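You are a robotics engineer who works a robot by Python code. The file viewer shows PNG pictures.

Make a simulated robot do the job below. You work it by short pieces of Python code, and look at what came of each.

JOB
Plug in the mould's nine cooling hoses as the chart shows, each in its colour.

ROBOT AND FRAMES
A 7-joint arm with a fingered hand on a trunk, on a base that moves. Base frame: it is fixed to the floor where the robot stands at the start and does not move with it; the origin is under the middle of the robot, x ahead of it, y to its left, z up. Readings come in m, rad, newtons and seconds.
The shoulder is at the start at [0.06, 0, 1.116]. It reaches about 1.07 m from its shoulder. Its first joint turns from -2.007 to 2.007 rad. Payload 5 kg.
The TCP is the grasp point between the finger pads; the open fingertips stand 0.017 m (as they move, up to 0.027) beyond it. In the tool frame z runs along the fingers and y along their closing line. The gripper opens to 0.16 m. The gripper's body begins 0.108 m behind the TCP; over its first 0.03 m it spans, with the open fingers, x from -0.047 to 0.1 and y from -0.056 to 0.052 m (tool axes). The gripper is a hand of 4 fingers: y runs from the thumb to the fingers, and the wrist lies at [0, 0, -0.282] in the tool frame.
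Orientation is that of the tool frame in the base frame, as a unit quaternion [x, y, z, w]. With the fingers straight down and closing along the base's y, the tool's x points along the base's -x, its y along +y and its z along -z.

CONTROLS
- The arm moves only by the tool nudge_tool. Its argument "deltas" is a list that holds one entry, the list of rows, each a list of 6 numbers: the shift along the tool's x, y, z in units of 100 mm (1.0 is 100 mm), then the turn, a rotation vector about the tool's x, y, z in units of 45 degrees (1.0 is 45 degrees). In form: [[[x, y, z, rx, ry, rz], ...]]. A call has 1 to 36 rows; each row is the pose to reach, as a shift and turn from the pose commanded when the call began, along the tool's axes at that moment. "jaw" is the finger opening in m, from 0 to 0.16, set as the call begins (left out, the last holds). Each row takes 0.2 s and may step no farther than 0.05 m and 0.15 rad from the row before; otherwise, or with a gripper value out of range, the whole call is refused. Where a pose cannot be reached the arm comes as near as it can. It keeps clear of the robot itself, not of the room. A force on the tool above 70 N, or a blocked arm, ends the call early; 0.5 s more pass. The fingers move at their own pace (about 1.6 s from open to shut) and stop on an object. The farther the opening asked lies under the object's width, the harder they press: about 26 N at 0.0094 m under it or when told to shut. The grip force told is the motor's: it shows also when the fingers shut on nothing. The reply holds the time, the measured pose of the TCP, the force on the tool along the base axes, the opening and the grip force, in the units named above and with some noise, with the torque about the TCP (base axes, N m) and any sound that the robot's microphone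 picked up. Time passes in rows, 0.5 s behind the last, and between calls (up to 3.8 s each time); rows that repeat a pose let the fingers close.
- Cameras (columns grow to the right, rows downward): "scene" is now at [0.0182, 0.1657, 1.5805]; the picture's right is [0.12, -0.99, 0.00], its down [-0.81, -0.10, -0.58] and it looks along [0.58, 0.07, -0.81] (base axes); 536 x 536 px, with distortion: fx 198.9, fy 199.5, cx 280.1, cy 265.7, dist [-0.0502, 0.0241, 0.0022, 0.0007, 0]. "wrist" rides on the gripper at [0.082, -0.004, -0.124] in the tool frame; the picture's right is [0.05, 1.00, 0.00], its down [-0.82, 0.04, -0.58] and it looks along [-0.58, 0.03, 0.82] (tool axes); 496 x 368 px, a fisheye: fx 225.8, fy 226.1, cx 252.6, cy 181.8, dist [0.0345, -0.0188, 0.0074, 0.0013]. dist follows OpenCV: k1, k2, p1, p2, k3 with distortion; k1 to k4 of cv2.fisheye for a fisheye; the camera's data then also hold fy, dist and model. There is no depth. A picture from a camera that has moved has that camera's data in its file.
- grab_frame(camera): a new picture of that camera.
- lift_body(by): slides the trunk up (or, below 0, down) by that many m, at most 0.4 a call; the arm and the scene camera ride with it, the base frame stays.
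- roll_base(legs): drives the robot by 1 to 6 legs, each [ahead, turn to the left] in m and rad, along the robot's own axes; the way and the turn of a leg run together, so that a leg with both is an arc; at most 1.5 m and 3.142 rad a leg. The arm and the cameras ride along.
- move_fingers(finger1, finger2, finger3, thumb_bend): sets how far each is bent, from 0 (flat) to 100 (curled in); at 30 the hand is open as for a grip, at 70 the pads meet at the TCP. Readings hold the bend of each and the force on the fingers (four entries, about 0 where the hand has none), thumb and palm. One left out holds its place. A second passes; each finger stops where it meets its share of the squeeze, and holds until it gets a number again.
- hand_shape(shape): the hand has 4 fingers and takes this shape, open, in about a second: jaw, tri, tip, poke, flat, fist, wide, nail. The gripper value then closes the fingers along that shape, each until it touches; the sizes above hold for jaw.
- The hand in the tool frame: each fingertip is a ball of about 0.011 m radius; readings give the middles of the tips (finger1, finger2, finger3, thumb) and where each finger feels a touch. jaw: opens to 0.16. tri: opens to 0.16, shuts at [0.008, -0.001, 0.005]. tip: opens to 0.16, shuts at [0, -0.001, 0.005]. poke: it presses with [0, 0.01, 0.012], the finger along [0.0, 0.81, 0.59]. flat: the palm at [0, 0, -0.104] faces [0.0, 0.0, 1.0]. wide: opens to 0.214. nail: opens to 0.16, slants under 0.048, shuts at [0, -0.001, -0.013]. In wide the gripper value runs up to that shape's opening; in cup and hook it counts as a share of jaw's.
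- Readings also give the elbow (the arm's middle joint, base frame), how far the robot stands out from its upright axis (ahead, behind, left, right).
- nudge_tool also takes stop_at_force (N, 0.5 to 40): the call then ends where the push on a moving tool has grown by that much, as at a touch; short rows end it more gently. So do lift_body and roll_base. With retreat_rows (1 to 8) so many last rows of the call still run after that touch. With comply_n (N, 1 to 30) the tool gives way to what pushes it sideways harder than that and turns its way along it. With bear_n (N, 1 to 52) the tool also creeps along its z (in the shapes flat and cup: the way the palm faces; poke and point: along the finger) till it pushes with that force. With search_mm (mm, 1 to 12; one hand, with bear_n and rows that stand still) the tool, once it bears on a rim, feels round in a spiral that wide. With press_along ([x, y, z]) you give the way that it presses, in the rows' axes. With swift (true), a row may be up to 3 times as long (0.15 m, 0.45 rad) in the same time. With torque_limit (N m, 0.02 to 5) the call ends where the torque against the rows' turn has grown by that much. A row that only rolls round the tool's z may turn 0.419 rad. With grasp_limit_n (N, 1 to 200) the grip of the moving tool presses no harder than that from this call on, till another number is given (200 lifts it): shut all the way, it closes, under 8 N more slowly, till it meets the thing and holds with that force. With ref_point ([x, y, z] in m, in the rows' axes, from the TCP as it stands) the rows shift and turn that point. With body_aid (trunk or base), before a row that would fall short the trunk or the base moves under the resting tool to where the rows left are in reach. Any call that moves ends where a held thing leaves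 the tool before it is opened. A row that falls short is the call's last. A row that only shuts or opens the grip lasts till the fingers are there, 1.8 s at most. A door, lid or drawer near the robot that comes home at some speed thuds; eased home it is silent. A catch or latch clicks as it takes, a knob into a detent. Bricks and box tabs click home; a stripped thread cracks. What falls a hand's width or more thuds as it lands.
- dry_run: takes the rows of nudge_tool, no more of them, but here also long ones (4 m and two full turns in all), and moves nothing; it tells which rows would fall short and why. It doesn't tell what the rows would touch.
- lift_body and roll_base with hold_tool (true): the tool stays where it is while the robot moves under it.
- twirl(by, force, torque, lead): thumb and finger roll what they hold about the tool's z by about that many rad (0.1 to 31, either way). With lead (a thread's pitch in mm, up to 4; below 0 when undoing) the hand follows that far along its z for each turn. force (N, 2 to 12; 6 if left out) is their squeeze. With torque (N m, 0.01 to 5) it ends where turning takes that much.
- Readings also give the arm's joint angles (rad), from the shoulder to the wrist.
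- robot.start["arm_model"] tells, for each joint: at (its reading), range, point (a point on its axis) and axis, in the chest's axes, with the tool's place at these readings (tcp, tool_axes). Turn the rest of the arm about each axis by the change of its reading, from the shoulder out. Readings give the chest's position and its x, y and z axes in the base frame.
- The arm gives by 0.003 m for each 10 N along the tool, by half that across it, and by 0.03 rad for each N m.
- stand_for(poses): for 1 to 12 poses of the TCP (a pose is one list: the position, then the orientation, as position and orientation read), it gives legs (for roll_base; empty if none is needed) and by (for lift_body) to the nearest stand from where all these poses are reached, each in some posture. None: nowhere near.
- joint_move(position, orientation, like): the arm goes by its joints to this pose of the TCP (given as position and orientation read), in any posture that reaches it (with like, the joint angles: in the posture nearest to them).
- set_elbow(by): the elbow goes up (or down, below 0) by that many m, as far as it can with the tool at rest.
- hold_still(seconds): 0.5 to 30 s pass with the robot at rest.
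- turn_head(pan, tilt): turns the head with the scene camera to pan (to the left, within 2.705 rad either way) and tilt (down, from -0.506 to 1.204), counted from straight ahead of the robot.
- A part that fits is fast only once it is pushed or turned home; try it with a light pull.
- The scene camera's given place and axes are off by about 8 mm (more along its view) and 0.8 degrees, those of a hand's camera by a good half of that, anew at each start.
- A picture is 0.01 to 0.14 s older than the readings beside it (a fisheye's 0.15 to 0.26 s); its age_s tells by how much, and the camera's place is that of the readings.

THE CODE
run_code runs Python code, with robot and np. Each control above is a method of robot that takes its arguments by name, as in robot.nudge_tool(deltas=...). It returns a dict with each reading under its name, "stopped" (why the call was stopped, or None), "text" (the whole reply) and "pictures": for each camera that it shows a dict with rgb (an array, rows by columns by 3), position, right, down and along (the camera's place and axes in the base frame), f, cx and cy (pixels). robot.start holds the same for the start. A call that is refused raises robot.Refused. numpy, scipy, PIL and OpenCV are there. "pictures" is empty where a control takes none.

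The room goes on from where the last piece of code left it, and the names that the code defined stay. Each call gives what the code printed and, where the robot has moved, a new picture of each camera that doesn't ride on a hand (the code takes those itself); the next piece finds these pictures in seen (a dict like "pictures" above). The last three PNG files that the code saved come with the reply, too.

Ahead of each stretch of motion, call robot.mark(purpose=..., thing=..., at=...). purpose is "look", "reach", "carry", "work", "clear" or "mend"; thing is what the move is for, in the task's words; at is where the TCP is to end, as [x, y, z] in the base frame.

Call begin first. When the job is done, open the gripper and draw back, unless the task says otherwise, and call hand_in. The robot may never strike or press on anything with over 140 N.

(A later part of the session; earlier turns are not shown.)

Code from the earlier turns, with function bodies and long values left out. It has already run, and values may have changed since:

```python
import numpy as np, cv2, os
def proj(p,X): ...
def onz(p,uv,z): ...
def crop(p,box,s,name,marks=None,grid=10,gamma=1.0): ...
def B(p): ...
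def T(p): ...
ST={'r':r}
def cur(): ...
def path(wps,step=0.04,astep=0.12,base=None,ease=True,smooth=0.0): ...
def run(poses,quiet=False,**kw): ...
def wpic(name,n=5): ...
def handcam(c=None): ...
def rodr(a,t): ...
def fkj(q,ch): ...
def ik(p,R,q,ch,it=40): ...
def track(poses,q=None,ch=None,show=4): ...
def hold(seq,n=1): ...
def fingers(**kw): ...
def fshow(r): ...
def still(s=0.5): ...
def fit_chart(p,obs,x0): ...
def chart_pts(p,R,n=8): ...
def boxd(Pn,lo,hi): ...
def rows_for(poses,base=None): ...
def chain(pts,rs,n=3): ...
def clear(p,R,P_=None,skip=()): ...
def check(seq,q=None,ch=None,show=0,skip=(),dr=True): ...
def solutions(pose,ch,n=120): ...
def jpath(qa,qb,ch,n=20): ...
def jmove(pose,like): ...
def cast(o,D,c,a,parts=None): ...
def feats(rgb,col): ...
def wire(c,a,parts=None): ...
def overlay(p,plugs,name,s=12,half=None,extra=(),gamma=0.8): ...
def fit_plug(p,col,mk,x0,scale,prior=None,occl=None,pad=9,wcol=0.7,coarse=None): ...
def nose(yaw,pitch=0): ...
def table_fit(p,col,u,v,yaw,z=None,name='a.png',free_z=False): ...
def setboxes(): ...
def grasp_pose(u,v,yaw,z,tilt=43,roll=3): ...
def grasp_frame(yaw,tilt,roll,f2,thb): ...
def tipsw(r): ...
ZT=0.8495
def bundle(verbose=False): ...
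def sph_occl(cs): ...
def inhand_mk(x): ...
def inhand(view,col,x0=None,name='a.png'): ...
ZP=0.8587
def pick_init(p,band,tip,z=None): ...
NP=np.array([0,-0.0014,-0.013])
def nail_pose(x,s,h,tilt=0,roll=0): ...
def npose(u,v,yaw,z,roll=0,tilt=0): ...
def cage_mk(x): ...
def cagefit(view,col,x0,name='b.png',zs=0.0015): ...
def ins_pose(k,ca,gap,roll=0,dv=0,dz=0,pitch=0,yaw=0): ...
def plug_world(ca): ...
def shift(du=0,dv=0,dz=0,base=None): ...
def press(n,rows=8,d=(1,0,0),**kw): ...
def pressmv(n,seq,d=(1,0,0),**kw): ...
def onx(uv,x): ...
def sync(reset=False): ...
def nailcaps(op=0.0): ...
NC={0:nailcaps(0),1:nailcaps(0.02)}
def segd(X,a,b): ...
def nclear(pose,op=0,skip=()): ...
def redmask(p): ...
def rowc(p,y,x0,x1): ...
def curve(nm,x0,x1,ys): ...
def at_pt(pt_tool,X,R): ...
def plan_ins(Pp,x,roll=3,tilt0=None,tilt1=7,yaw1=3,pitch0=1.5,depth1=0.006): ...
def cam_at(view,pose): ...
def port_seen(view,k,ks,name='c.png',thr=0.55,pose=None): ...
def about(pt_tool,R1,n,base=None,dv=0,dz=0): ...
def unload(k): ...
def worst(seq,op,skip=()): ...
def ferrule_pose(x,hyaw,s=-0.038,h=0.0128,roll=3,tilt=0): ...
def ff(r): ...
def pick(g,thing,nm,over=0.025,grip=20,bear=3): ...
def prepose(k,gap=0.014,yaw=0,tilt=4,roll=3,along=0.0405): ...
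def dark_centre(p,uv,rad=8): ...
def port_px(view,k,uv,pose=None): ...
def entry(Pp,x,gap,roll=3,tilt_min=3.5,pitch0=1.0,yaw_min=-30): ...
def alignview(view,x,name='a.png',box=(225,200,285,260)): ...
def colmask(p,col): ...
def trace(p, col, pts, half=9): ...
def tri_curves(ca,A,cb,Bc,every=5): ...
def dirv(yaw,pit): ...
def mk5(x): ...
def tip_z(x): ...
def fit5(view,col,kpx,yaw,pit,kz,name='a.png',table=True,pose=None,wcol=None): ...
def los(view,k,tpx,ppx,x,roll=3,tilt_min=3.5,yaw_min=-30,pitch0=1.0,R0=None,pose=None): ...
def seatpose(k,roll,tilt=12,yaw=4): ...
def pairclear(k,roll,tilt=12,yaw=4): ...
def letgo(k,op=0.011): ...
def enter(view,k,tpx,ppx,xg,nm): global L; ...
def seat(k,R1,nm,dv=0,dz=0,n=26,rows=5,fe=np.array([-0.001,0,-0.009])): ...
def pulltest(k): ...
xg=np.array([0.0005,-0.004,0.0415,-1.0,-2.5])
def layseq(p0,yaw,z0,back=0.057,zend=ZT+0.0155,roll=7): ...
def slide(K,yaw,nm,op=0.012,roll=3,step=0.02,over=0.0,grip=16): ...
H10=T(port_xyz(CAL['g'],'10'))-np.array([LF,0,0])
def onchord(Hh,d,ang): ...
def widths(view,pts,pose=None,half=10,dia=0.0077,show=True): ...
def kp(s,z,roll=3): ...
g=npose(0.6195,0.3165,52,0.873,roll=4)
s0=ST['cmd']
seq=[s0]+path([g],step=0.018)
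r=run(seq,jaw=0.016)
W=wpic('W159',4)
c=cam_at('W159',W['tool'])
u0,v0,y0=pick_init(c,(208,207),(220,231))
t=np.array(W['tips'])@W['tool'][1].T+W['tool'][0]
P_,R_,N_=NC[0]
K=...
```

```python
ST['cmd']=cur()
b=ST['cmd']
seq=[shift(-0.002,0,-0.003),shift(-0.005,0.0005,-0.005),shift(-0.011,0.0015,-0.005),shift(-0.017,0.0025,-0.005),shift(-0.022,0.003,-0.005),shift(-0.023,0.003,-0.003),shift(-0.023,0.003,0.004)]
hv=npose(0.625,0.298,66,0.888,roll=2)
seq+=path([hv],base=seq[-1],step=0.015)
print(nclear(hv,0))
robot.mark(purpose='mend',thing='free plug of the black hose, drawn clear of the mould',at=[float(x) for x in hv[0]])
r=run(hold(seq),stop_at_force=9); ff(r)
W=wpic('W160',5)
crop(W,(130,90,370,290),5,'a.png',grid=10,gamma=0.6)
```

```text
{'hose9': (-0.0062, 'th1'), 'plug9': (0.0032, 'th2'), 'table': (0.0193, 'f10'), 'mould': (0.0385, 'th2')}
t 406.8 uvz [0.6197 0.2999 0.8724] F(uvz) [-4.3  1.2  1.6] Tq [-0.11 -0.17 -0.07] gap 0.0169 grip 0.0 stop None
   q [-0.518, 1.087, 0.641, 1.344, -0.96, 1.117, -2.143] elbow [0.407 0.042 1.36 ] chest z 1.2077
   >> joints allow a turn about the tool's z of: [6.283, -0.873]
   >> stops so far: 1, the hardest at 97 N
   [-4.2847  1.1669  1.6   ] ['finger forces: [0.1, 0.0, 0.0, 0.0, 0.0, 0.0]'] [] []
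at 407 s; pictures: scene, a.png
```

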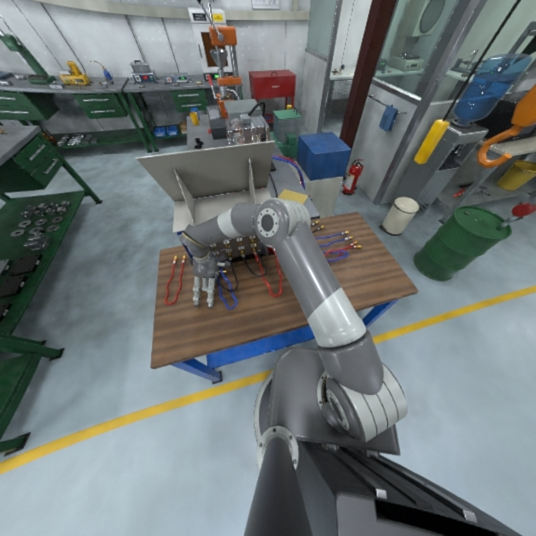

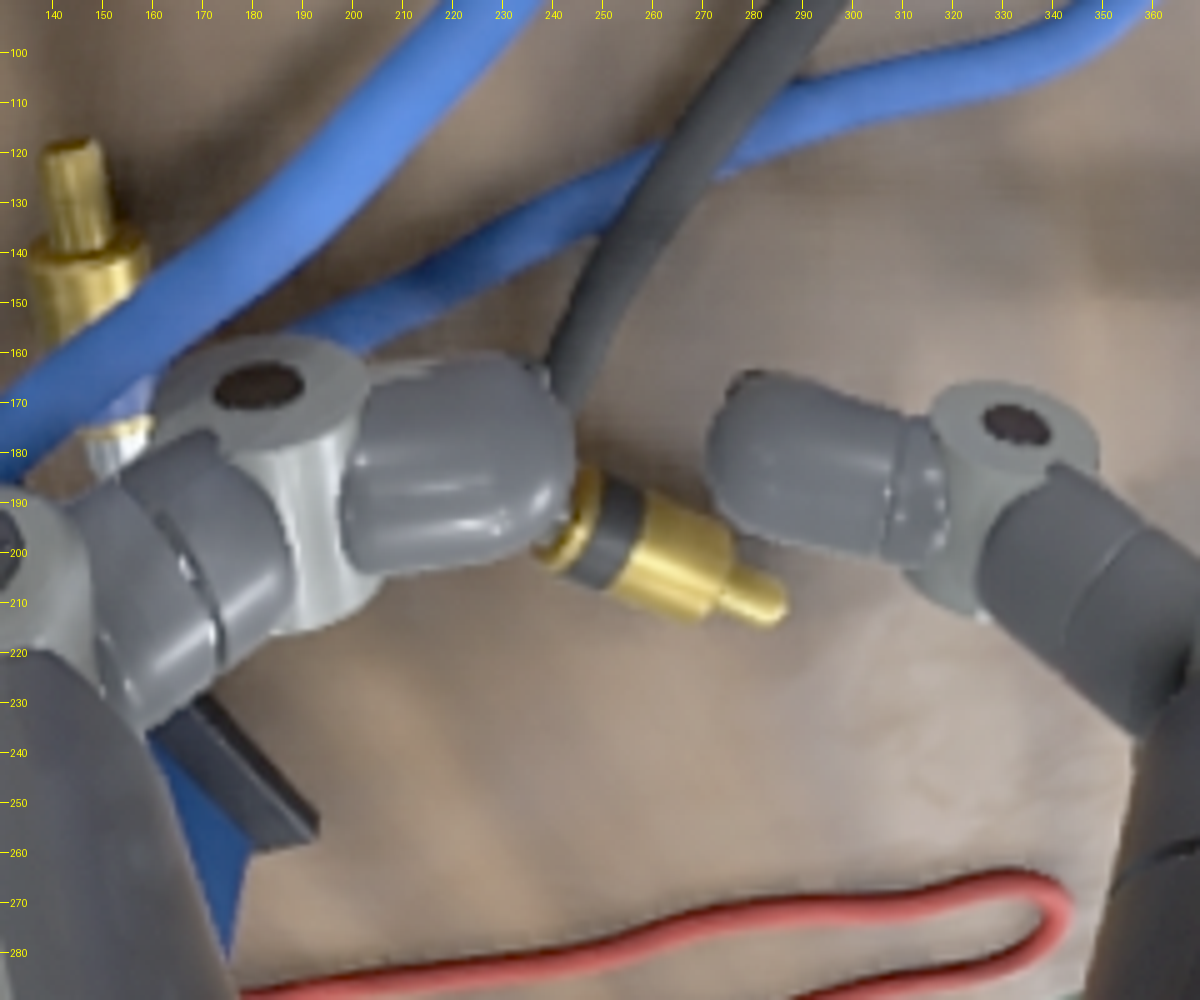

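```python
c=cam_at('W160',W['tool'])
u0,v0,y0=pick_init(c,(251,197),(285,210)); print(u0,v0,y0)
K=np.array([u0,v0])-0.0145*np.array([np.cos(np.radians(y0)),np.sin(np.radians(y0))]); print('K',K, proj(c,B([*K,ZP])[None]))
crop(W,(0,0,496,368),2.4,'b.png',grid=20,gamma=0.7)
t=np.array(W['tips'])@W['tool'][1].T+W['tool'][0]; print([T(q).round(4) for q in t])
for px in [(340,102),(290,112),(240,132),(195,155)]: print('blue free',T(onz(c,px,ZT+0.0035)).round(4))
for z in (0.86,0.865,0.87): print('blk',z,[T(onz(c,px,z)).round(3)[:2] for px in [(288,95),(268,122),(252,148),(243,167)]])
print('blue plug',T(onz(c,(153,182),ZP)),T(onz(c,(144,119),ZP)))
```

```text
0.6336587986809298 0.33084123983732494 130.37016398689283
K [0.6431 0.3198] [[234.4883 190.5978]]
[array([0.4949, 0.3219, 0.893 ]), array([0.6029, 0.307 , 0.8855]), array([0.5181, 0.377 , 0.893 ]), array([0.638 , 0.2911, 0.8857])]
blue free [0.549  0.2824 0.853 ]
blue free [0.5846 0.2778 0.853 ]
blue free [0.6211 0.2789 0.853 ]
blue free [0.6583 0.2825 0.853 ]
blk 0.86 [array([0.583, 0.264]), array([0.601, 0.276]), array([0.617, 0.29 ]), array([0.628, 0.302])]
blk 0.865 [array([0.584, 0.262]), array([0.601, 0.275]), array([0.616, 0.288]), array([0.627, 0.299])]
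blk 0.87 [array([0.584, 0.261]), array([0.6  , 0.273]), array([0.616, 0.285]), array([0.626, 0.296])]
blue plug [0.6987 0.287  0.8587] [0.675  0.2411 0.8587]
at 407 s; pictures: b.png
```

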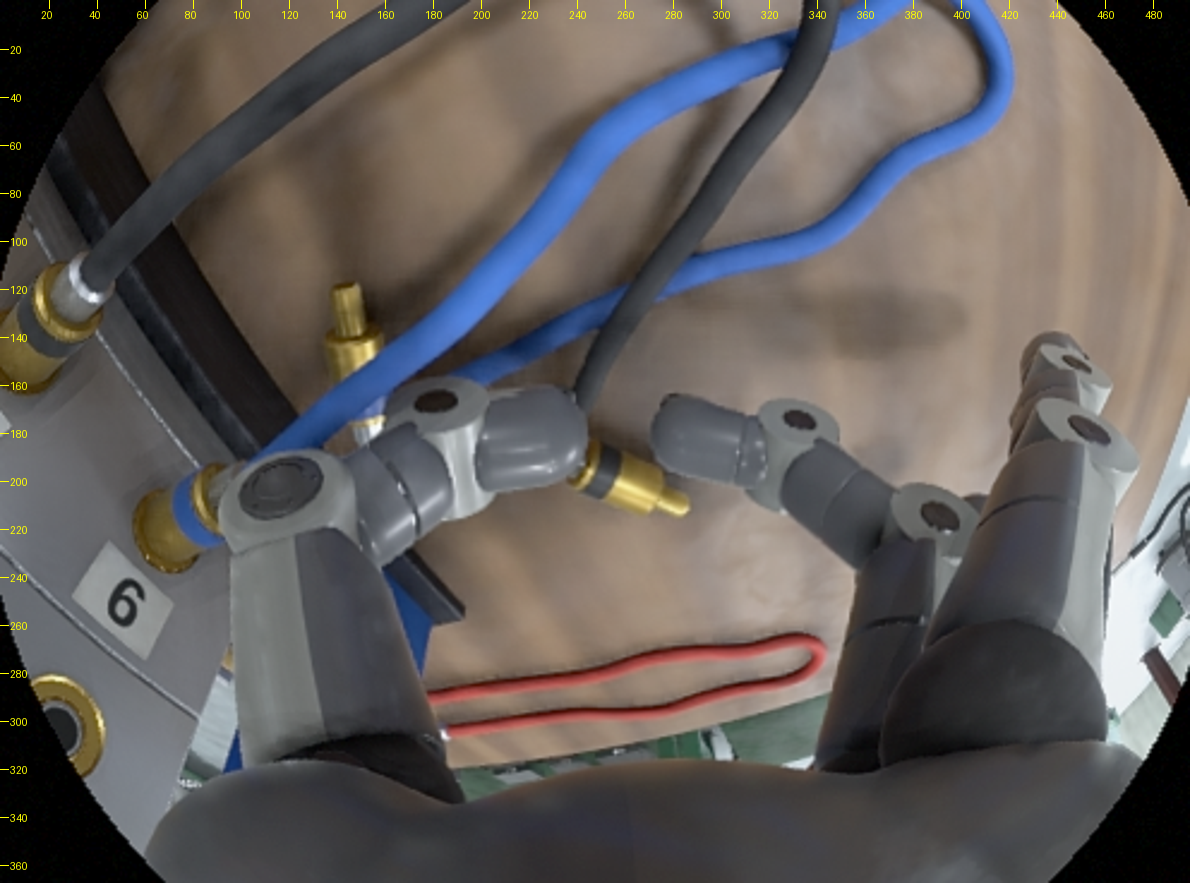

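```python
K=np.array([0.6431,0.3198]); psi=68
e=np.array([np.cos(np.radians(psi)),np.sin(np.radians(psi))]); n=np.array([-e[1],e[0]])
def kq(s,l,h,roll=2,yaw=psi):
    q=K+s*e+l*n; return npose(q[0],q[1],yaw,ZT+h,roll=roll)
ST['cmd']=cur()
w=[kq(-0.014,0.012,0.032),kq(-0.008,0.010,0.0145),kq(0.004,0.009,0.0135),kq(0.021,0.006,0.0135)]
for g in w: print(nclear(g,1))
seq=path(w,step=0.009)
robot.mark(purpose='mend',thing='free plug of the black hose, pushed in line',at=[float(x) for x in w[-1][0]])
r=run(seq,jaw=0.038,stop_at_force=8); ff(r)
W=wpic('W161',3)
t=np.array(W['tips'])@W['tool'][1].T+W['tool'][0]; print([T(q).round(4) for q in t])
crop(W,(150,100,360,270),5.5,'a.png',grid=10,gamma=0.6)
```

```text
{'hose9': (0.0024, 'th2'), 'plug9': (0.0039, 'th2'), 'table': (0.0203, 'f20'), 'mould': (0.0304, 'th2')}
{'table': (0.0028, 'f20'), 'hose9': (0.0089, 'th2'), 'plug9': (0.0093, 'th2'), 'bot': (0.0256, 'th2')}
{'table': (0.0018, 'f20'), 'plug9': (0.0184, 'th2'), 'hose9': (0.0197, 'th2'), 'bot': (0.0211, 'th2')}
{'table': (0.0018, 'f20'), 'bot': (0.0136, 'th1'), 'blue': (0.0172, 'th2'), 'mould': (0.0197, 'th2')}
t 409.8 uvz [0.6466 0.3398 0.8501] F(uvz) [ 0.7 -0.4  0.5] Tq [-0.04 -0.02 -0.02] gap 0.0385 grip 0.0 stop None
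   q [-0.621, 1.225, 0.637, 1.096, -1.009, 1.232, -2.232] elbow [0.416 0.08  1.308] chest z 1.2084
   >> touch: [-, -, -, [-0.0005, -0.033, -0.0016]]
   >> joints allow a turn about the tool's z of: [6.283, -0.698]
   >> stops so far: 1, the hardest at 97 N
   [ 0.6973 -0.4046  0.5   ] ['finger forces: [0.1, 0.1, 0.0, 0.1, 0.7, 0.1]'] ['touch: [-, -, -, [-0.0005, -0.033, -0.0016]]'] []
[array([0.5212, 0.3585, 0.8709]), array([0.6205, 0.3506, 0.8633]), array([0.5429, 0.4143, 0.8698]), array([0.676 , 0.3278, 0.8628])]
at 410 s; pictures: scene, a.png
```

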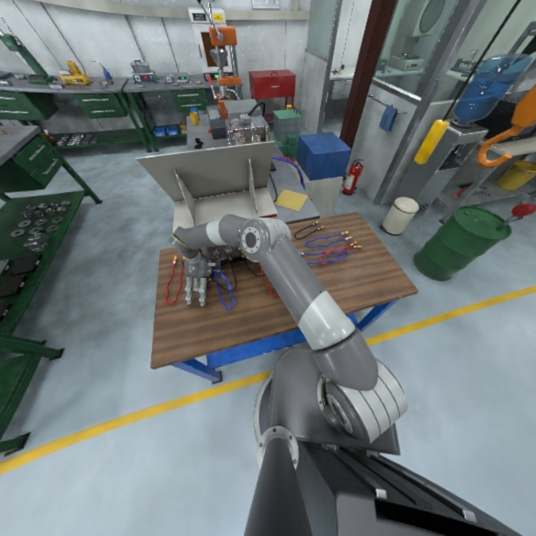

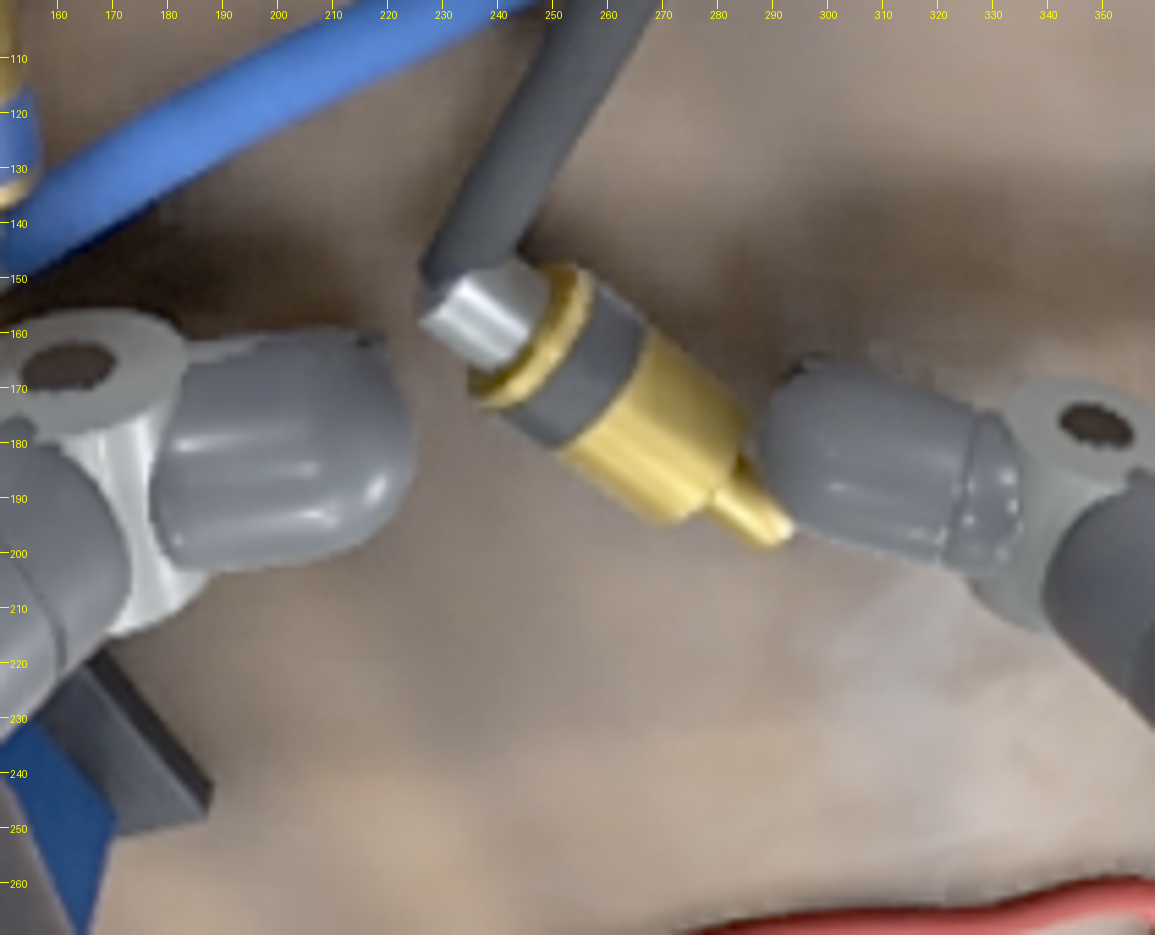

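```python
g=shift(-0.002,0.001,0.0005)
r=run([g,g],jaw=0.018,grasp_limit_n=5); ff(r)
W=wpic('W162',3)
crop(W,(150,100,360,270),5.5,'b.png',grid=10,gamma=0.6)
```

```text
t 410.7 uvz [0.6452 0.3399 0.8508] F(uvz) [ 0.9  0.1 -0.4] Tq [ 0.01 -0.    0.05] gap 0.0231 grip 2.9 stop None
   q [-0.621, 1.22, 0.637, 1.105, -1.009, 1.227, -2.225] elbow [0.416 0.078 1.312] chest z 1.2084
   >> touch: [-, [0.0008, 0.0114, -0.0101], -, [0.0081, -0.0156, -0.0106]]
   >> joints allow a turn about the tool's z of: [6.283, -0.698]
   >> stops so far: 1, the hardest at 97 N
   [ 0.8927  0.0556 -0.4   ] ['finger forces: [0.1, 0.5, 0.1, 0.0, 0.5, 0.0]'] ['touch: [-, [0.0008, 0.0114, -0.0101], -, [0.0081, -0.0156, -0.0106]]'] []
at 411 s; pictures: scene, b.png
```

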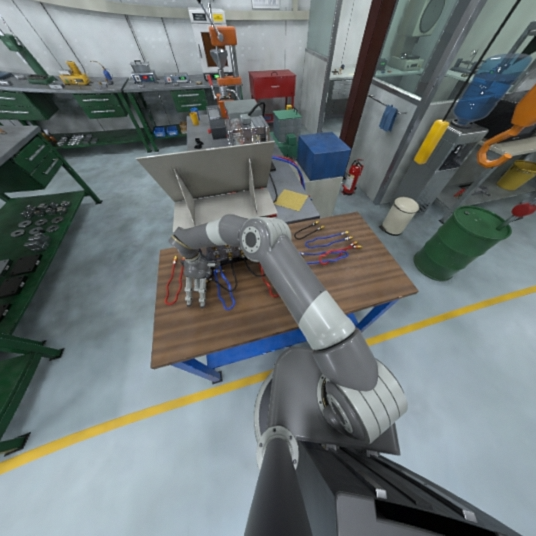

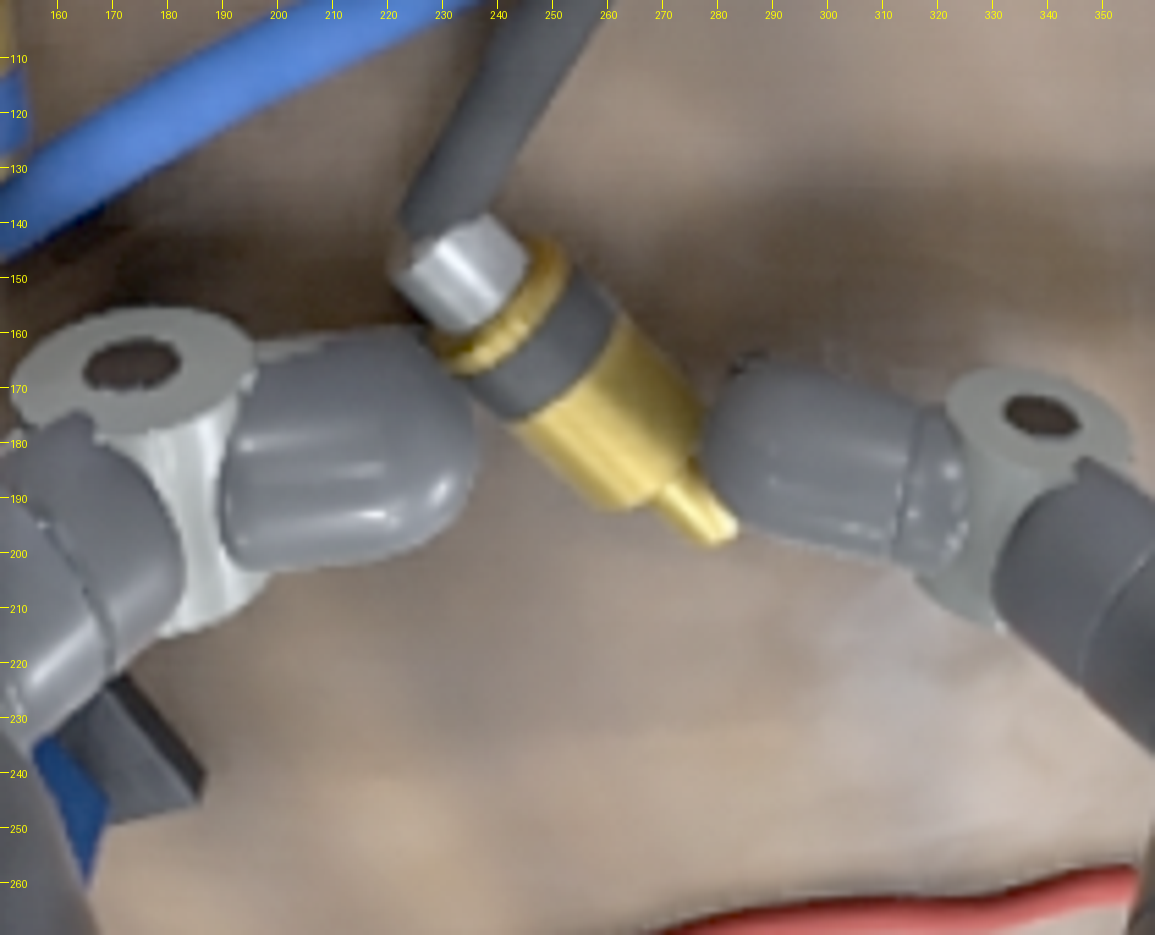

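```python
x=fit5('W162','black',(230,143),98,-10,0.866,table=False)
x1=fit5('W161','black',(234,152),108,0,0.859,name='b.png',table=False)
c=cam_at('W162',W['tool'])
for z in (0.86,0.865,0.87): print('blk',z,[T(onz(c,px,z)).round(3)[:2] for px in [(252,100),(240,120),(231,138)]])
```

```text
kink [0.6515 0.3107 0.8601] yaw 111.2 pitch 1.3 cost 56 tipz 0.8523 in tool [ 0.0248 -0.0164 -0.0098] axis [-0.73  0.69 -0.  ]
kink [0.6536 0.3186 0.855 ] yaw 119.7 pitch 2.9 cost 30 tipz 0.8482 in tool [ 0.0171 -0.0143 -0.0053] axis [-0.62  0.79 -0.03]
blk 0.86 [array([0.631, 0.293]), array([0.64 , 0.301]), array([0.649, 0.309])]
blk 0.865 [array([0.63 , 0.292]), array([0.64, 0.3 ]), array([0.648, 0.307])]
blk 0.87 [array([0.63 , 0.291]), array([0.639, 0.298]), array([0.647, 0.305])]
at 411 s; pictures: a.png, b.png
```

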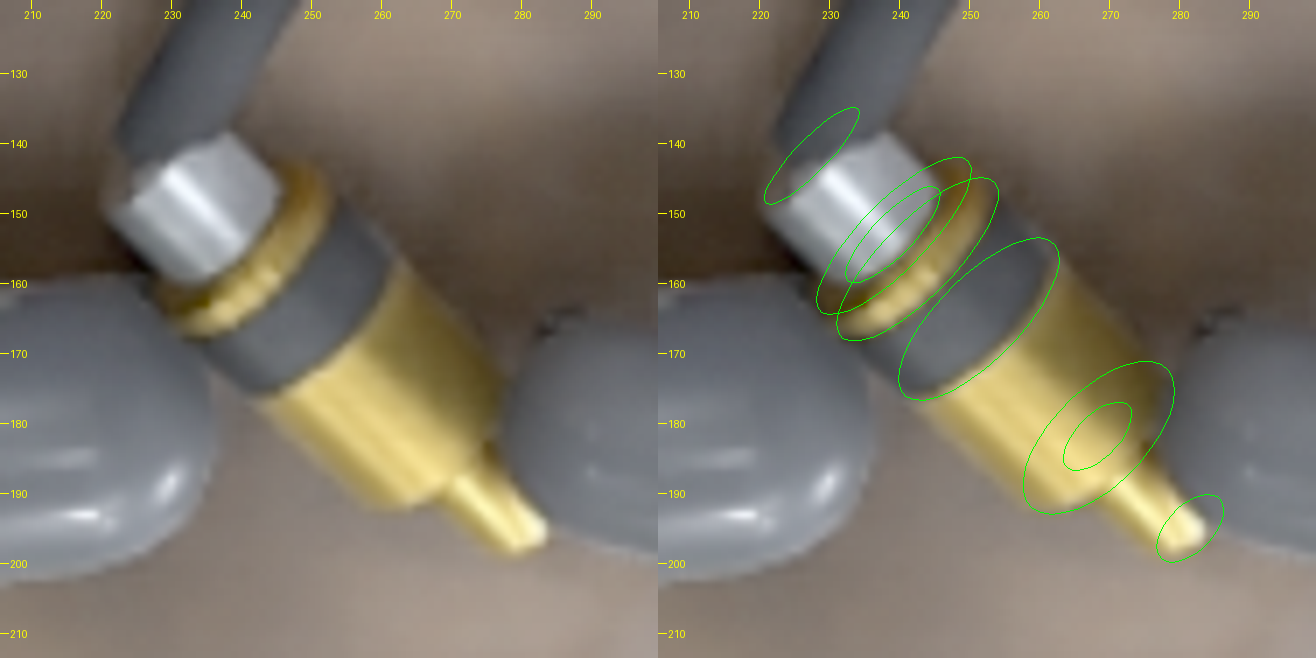

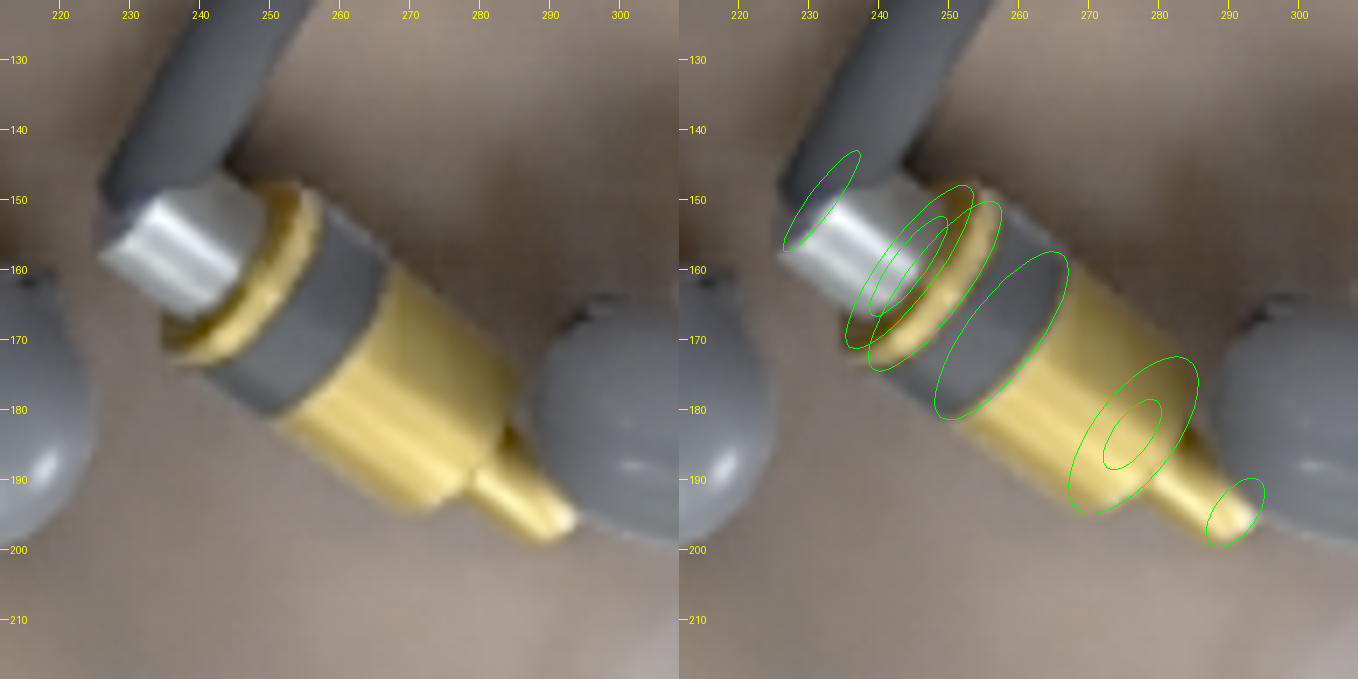

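```python
p0=T(ST['cmd'][0]+ST['cmd'][1]@NP); print(p0)
g=npose(p0[0]-0.007,p0[1]+0.004,50,p0[2]+0.0005,roll=2.5)
print(nclear(g,1))
s0=ST['cmd']
r=run([s0]+path([g],step=0.006,astep=0.08),jaw=0.012,grasp_limit_n=6); ff(r)
W=wpic('W163',3)
crop(W,(170,100,340,250),6,'b.png',grid=10,gamma=0.6)
```

```text
[0.6434 0.3425 0.8635]
{'table': (0.0028, 'th0'), 'hose9': (0.0214, 'th2'), 'plug9': (0.0222, 'th2'), 'bot': (0.029, 'th2')}
t 412.6 uvz [0.6354 0.3465 0.8525] F(uvz) [-1.2  0.5  4.4] Tq [0.31 0.37 0.1 ] gap 0.0138 grip 5.6 stop None
   q [-0.625, 1.199, 0.616, 1.138, -0.944, 1.183, -1.915] elbow [0.412 0.083 1.32 ] chest z 1.2085
   >> touch: [[0.0292, 0.1028, 0.0094], [0.0044, 0.0071, -0.0082], [-0.0302, 0.1043, 0.0093], [0.0061, -0.0117, -0.0055]]
   >> joints allow a turn about the tool's z of: [5.934, -1.047]
   >> stops so far: 1, the hardest at 97 N
   [-1.1967  0.508   4.4   ] ['finger forces: [2.4, 2.1, 2.5, 0.0, 2.4, 0.0]'] ['touch: [[0.0292, 0.1028, 0.0094], [0.0044, 0.0071, -0.0082], [-0.0302, 0.1043, 0.0093], [0.0061, -0.0117, -0.0055]]'] []
at 413 s; pictures: scene, b.png
```

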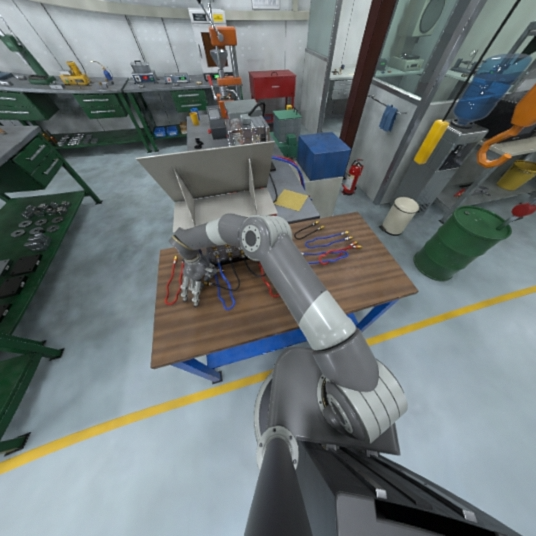

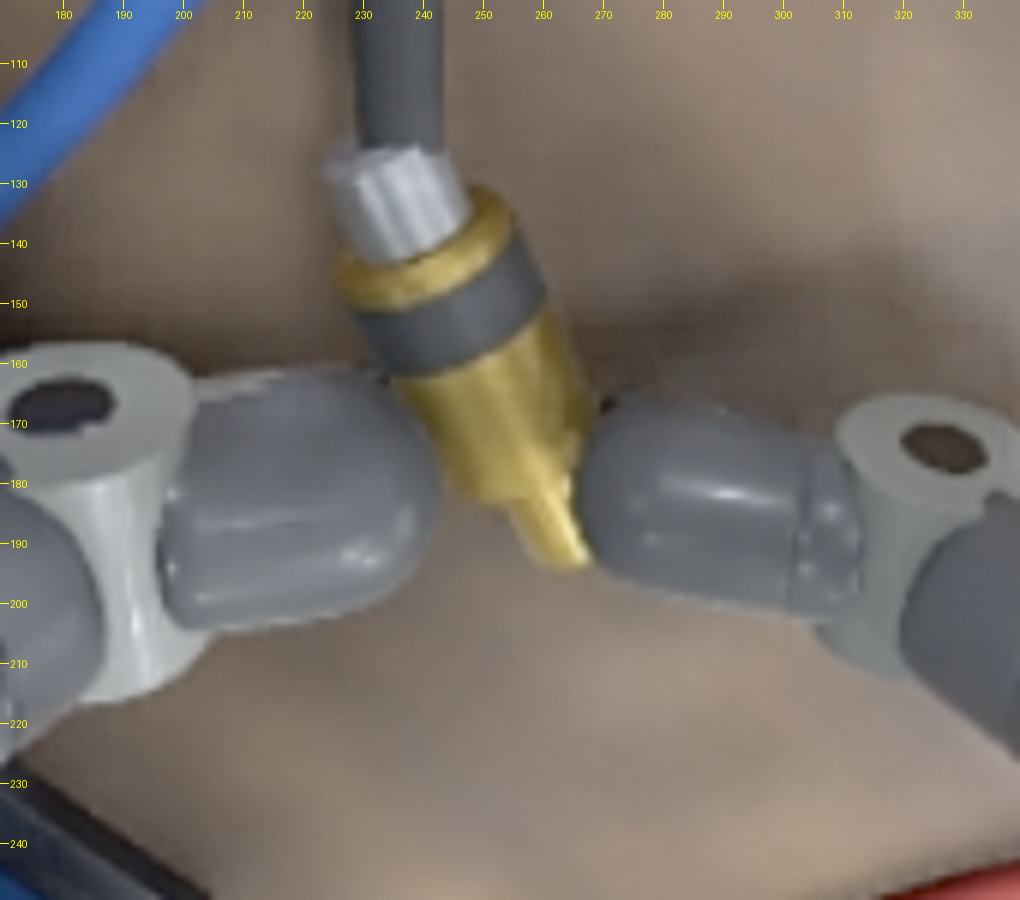

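```python
x=fit5('W163','black',(234,127),72,-10,0.866,table=True)
print(ST['r']['fingertips'],ST['r']['bend'])
print('chord',np.linalg.norm(np.r_[x[:2],ZP]-H10))
for yw in (62,68,74): print(yw,nclear(npose(x[0],x[1],yw,ZT+0.0122,roll=4),1))
```

```text
kink [0.6248 0.3115 0.8572] yaw 75.8 pitch 2.4 cost 45 tipz 0.8501 in tool [ 0.0337 -0.014  -0.0054] axis [-0.9   0.43 -0.02]
[[0.0303, 0.1032, -0.0004], [0.0001, 0.0146, -0.0132], [-0.0295, 0.1035, -0.0003], [-0.0002, -0.021, -0.0135]] [20.0, 73.0, 19.0, 56.0]
chord 0.14039193017986235
62 {'hose9': (-0.0016, 'th2'), 'table': (-0.0002, 'th0'), 'plug9': (0.0058, 'th2'), 'bot': (0.029, 'th2')}
68 {'table': (-0.0002, 'th0'), 'hose9': (0.0043, 'th2'), 'plug9': (0.0083, 'th2'), 'bot': (0.0264, 'th2')}
74 {'table': (-0.0002, 'th0'), 'hose9': (0.0105, 'th2'), 'plug9': (0.0125, 'th2'), 'bot': (0.0245, 'th2')}
at 413 s; pictures: a.png
```

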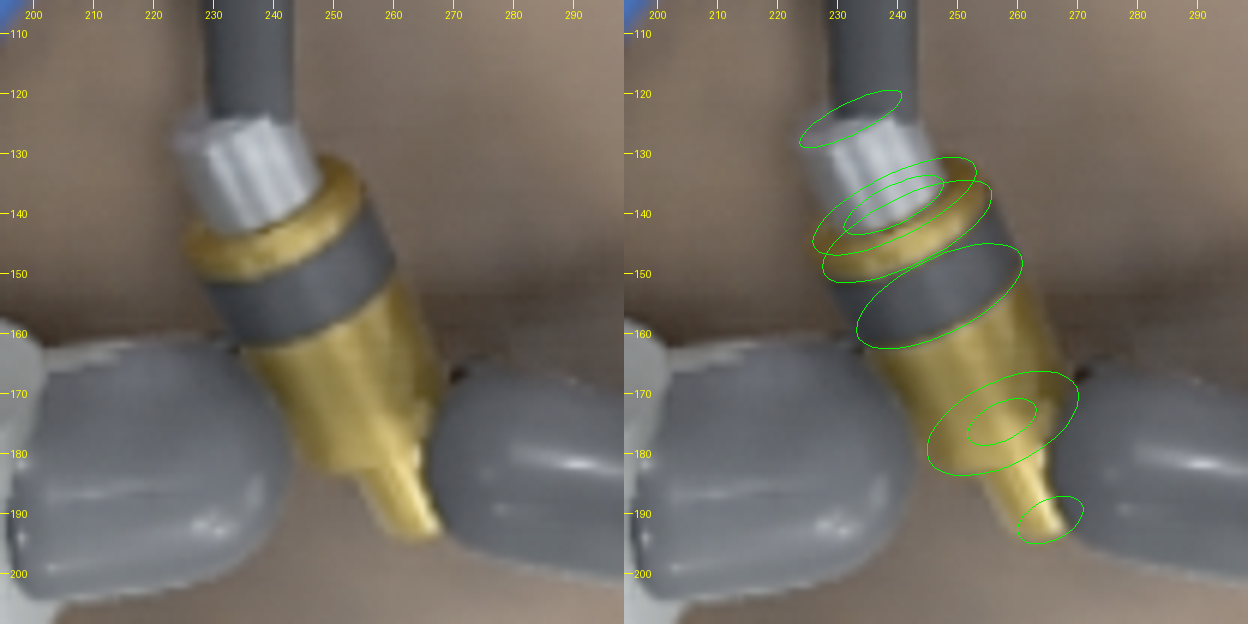

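```python
K=x[:2].copy(); psi=75
e=np.array([np.cos(np.radians(psi)),np.sin(np.radians(psi))]); n=np.array([-e[1],e[0]])
w=[kq(0.033,0.0,0.0145,roll=4,yaw=62),kq(0.020,0.0,0.014,roll=4,yaw=73),kq(0.001,0.0,0.0135,roll=4,yaw=74)]
robot.mark(purpose='reach',thing='ferrule of the black hose\'s free plug',at=[float(q) for q in w[-1][0]])
r=run(path(w,step=0.01,astep=0.1),jaw=0.024,grasp_limit_n=18); ff(r)
W=wpic('W164',3); print(ST['r']['bend'])
crop(W,(170,110,340,260),6,'b.png',grid=10,gamma=0.6)
```

```text
t 415.4 uvz [0.6244 0.3127 0.8506] F(uvz) [-0.1 -0.2  1.8] Tq [-0.01 -0.02  0.  ] gap 0.0247 grip 0.1 stop None
   q [-0.543, 1.173, 0.66, 1.241, -0.993, 1.176, -2.311] elbow [0.417 0.051 1.33 ] chest z 1.2084
   >> touch: [-, -, -, [0.0004, -0.0238, -0.0035]]
   >> joints allow a turn about the tool's z of: [6.283, -0.698]
   >> stops so far: 1, the hardest at 97 N
   [-0.0781 -0.1841  1.8   ] ['finger forces: [0.0, 0.0, 0.0, 0.0, 0.9, 0.1]'] ['touch: [-, -, -, [0.0004, -0.0238, -0.0035]]'] []
[2.0, 70.0, 4.0, 54.0]
at 415 s; pictures: scene, b.png
```

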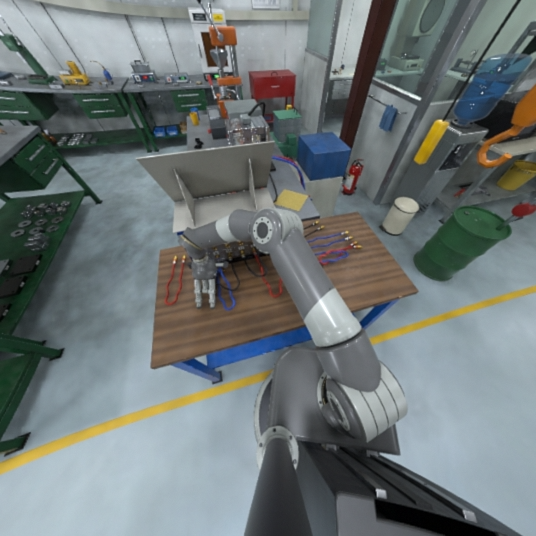

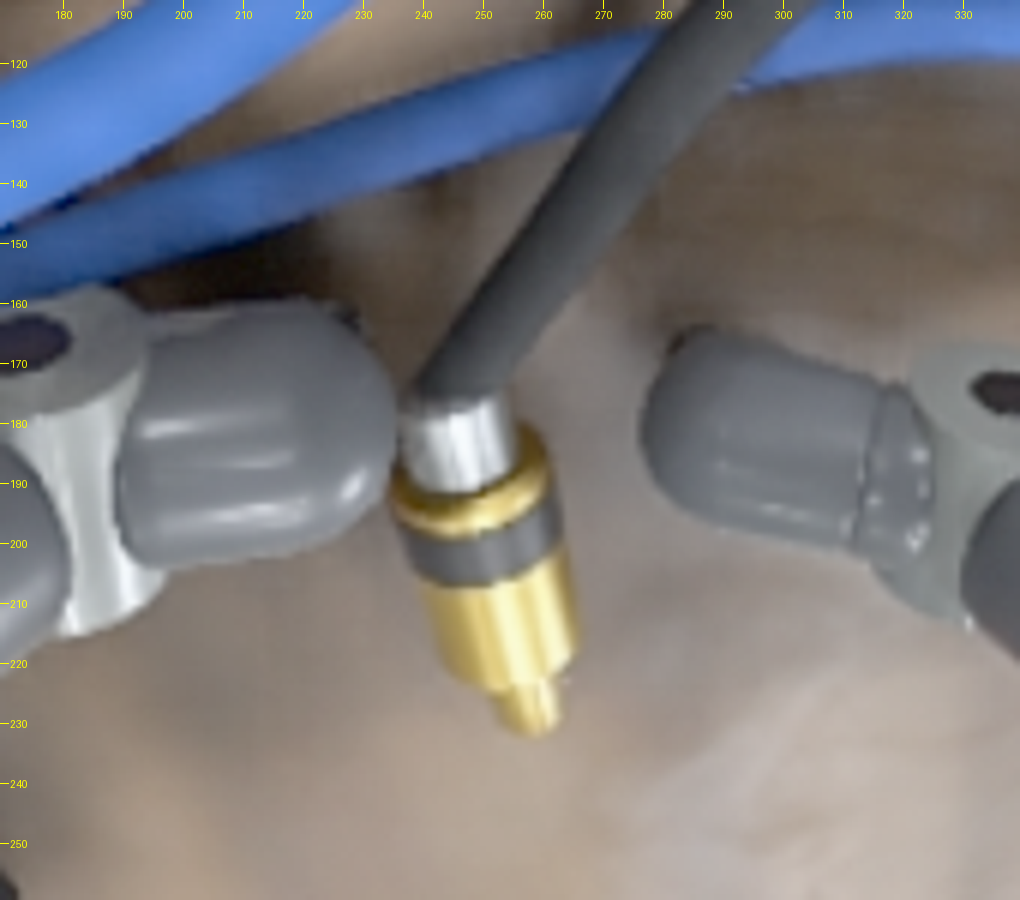

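```python
x=fit5('W164','black',(245,175),86,0,0.8587,table=True)
K=x[:2].copy(); psi=80
e=np.array([np.cos(np.radians(psi)),np.sin(np.radians(psi))]); n=np.array([-e[1],e[0]])
p0=T(ST['cmd'][0]+ST['cmd'][1]@NP); print('cmd NP rel',(p0[:2]-K)@e,(p0[:2]-K)@n)
q=p0[:2]-0.0012*e-0.003*n
g=npose(q[0],q[1],79,ZT+0.0128,roll=4)
r=run([g,g,g],jaw=0.0,grasp_limit_n=18); ff(r)
W=wpic('W165',3); print(ST['r']['bend'])
crop(W,(190,130,320,250),8,'b.png',grid=10,gamma=0.6)
```

```text
kink [0.6309 0.31   0.857 ] yaw 87.3 pitch 0.2 cost 28 tipz 0.8484 in tool [ 0.0008 -0.0065 -0.0069] axis [-0.97  0.23  0.01]
cmd NP rel 0.001377468842809447 0.006186929794462165
t 416.5 uvz [0.6287 0.3085 0.85  ] F(uvz) [ 0.4 -0.4  1.8] Tq [-0.04 -0.04 -0.02] gap 0.0073 grip 0.1 stop None
   q [-0.541, 1.182, 0.663, 1.227, -1.007, 1.192, -2.407] elbow [0.415 0.049 1.328] chest z 1.2084
   >> touch: [-, [-0.0009, 0.0028, -0.0092], -, [0.0001, -0.0143, -0.0053]]
   >> joints allow a turn about the tool's z of: [6.283, -0.524]
   >> stops so far: 1, the hardest at 97 N
   [-0.0364 -0.8536  2.1   ] ['finger forces: [0.0, 0.3, 0.1, 0.0, 3.3, 0.0]'] ['touch: [-, [-0.0009, 0.0028, -0.0092], -, [0.0001, -0.0143, -0.0053]]'] []
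[3.0, 73.0, 5.0, 57.0]
at 417 s; pictures: scene, a.png, b.png
```

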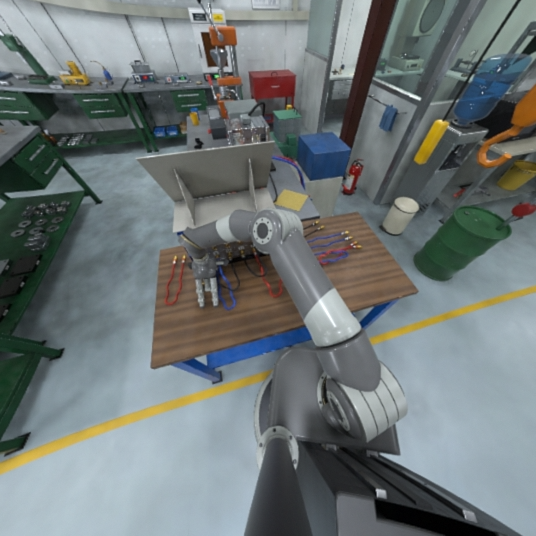

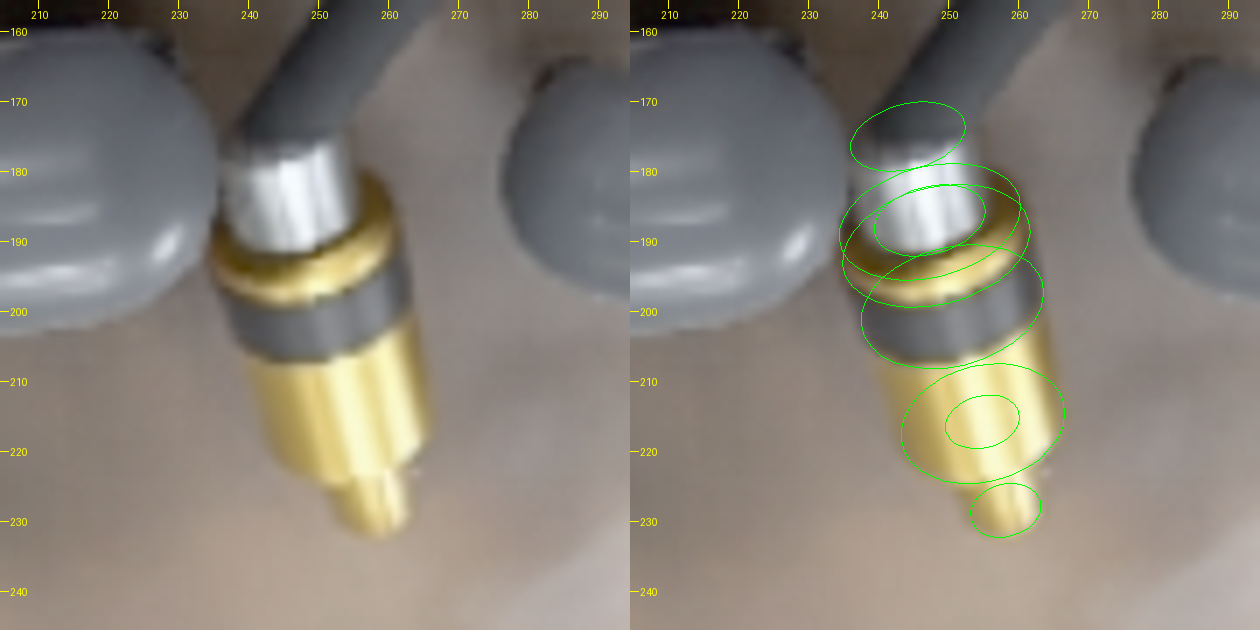

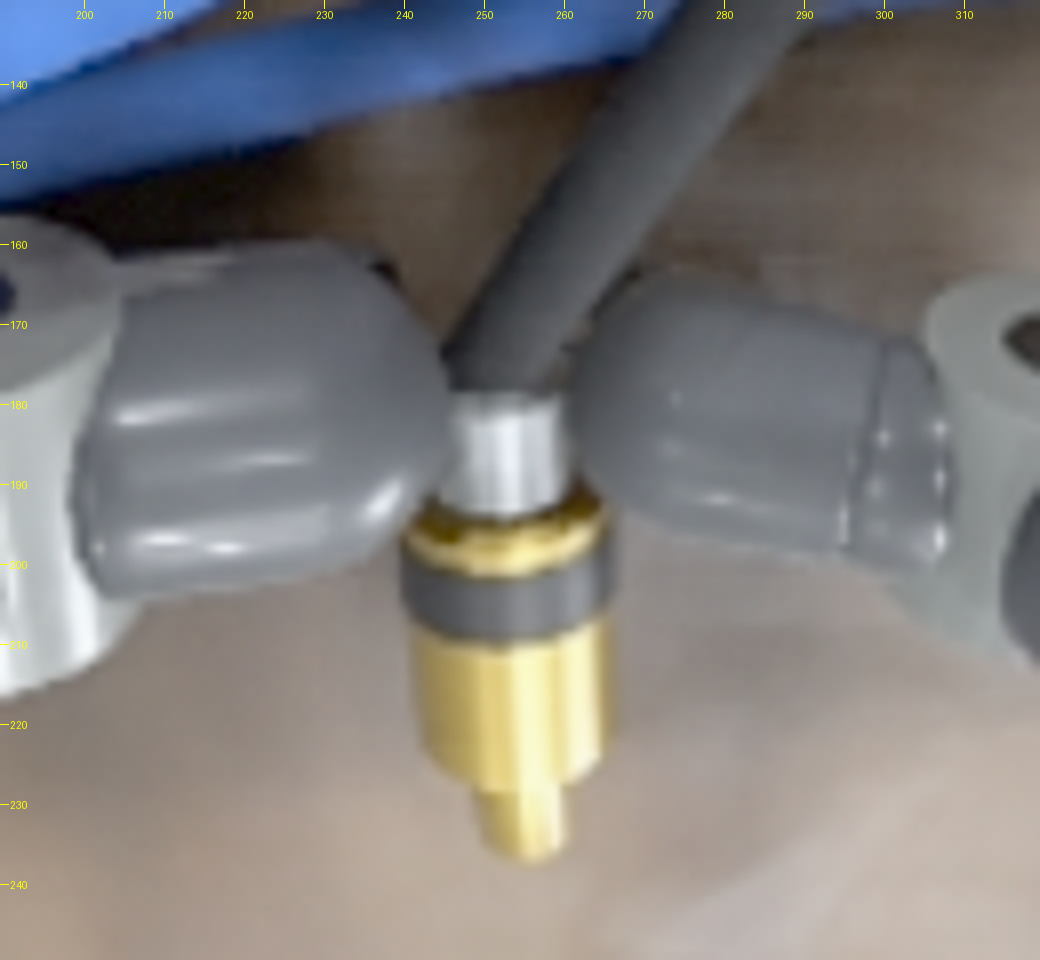

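```python
print(xg)
pre=prepose('5',gap=0.020,tilt=7,along=0.038)
w=[npose(0.624,0.311,77,0.895,roll=3,tilt=2),npose(0.612,0.305,50,0.955,roll=3,tilt=6),npose(0.630,0.275,12,0.982,roll=3,tilt=8),pre]
s0=ST['cmd']
seq=[s0]+path(w,step=0.022,astep=0.14,smooth=2.5)
print([min(v[0] for k,v in nclear(p,0,skip=('table',)).items()) for p in seq], nclear(pre,0))
if check(seq):
    robot.mark(purpose='carry',thing='black hose, second plug, to port 5',at=[float(q) for q in pre[0]])
    r=run(seq,grasp_limit_n=12); ff(r)
    W=wpic('W166',3)
    crop(W,(200,160,310,280),9,'a.png',grid=5,gamma=0.6)
```

```text
[ 0.0005 -0.004   0.0415 -1.     -2.5   ]
[0.0159, 0.0147, 0.0131, 0.0134, 0.0127, 0.0193, 0.0284, 0.0333, 0.039, 0.0437, 0.0486, 0.047, 0.0343, 0.0288] {'top': (0.0288, 'body0'), 'foot': (0.0304, 'body0'), 'blue': (0.0317, 'f30'), 'mould': (0.0388, 'body0')}
rows 14 ik err 0.000 limit margin 0.61 max dq 0.15 min clear (-0.0178, 'table', 'th') row 0 end (0.0237, 'foot', 'body') q [-0.52  0.85  0.49  1.46 -0.77  0.97 -1.05] elbow [0.36 0.03 1.44]
  dry: every row is in reach
t 420.0 uvz [0.665  0.2645 0.9609] F(uvz) [-0.5 -0.8 -1.2] Tq [ 0.01  0.04 -0.01] gap 0.0025 grip 12.3 stop None
   q [-0.518, 0.862, 0.504, 1.429, -0.78, 0.997, -1.068] elbow [0.366 0.034 1.434] chest z 1.2087
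   >> touch: [-, [-0.0006, 0.0028, -0.0088], -, [-0.0012, -0.0091, -0.0099]]
   >> joints allow a turn about the tool's z of: [5.411, -2.094]
   >> stops so far: 1, the hardest at 97 N
   [-0.5358 -0.7503 -1.2   ] ['finger forces: [0.1, 8.7, 0.0, 0.1, 9.1, 0.1]'] ['touch: [-, [-0.0006, 0.0028, -0.0088], -, [-0.0012, -0.0091, -0.0099]]'] []
at 420 s; pictures: scene, a.png
```

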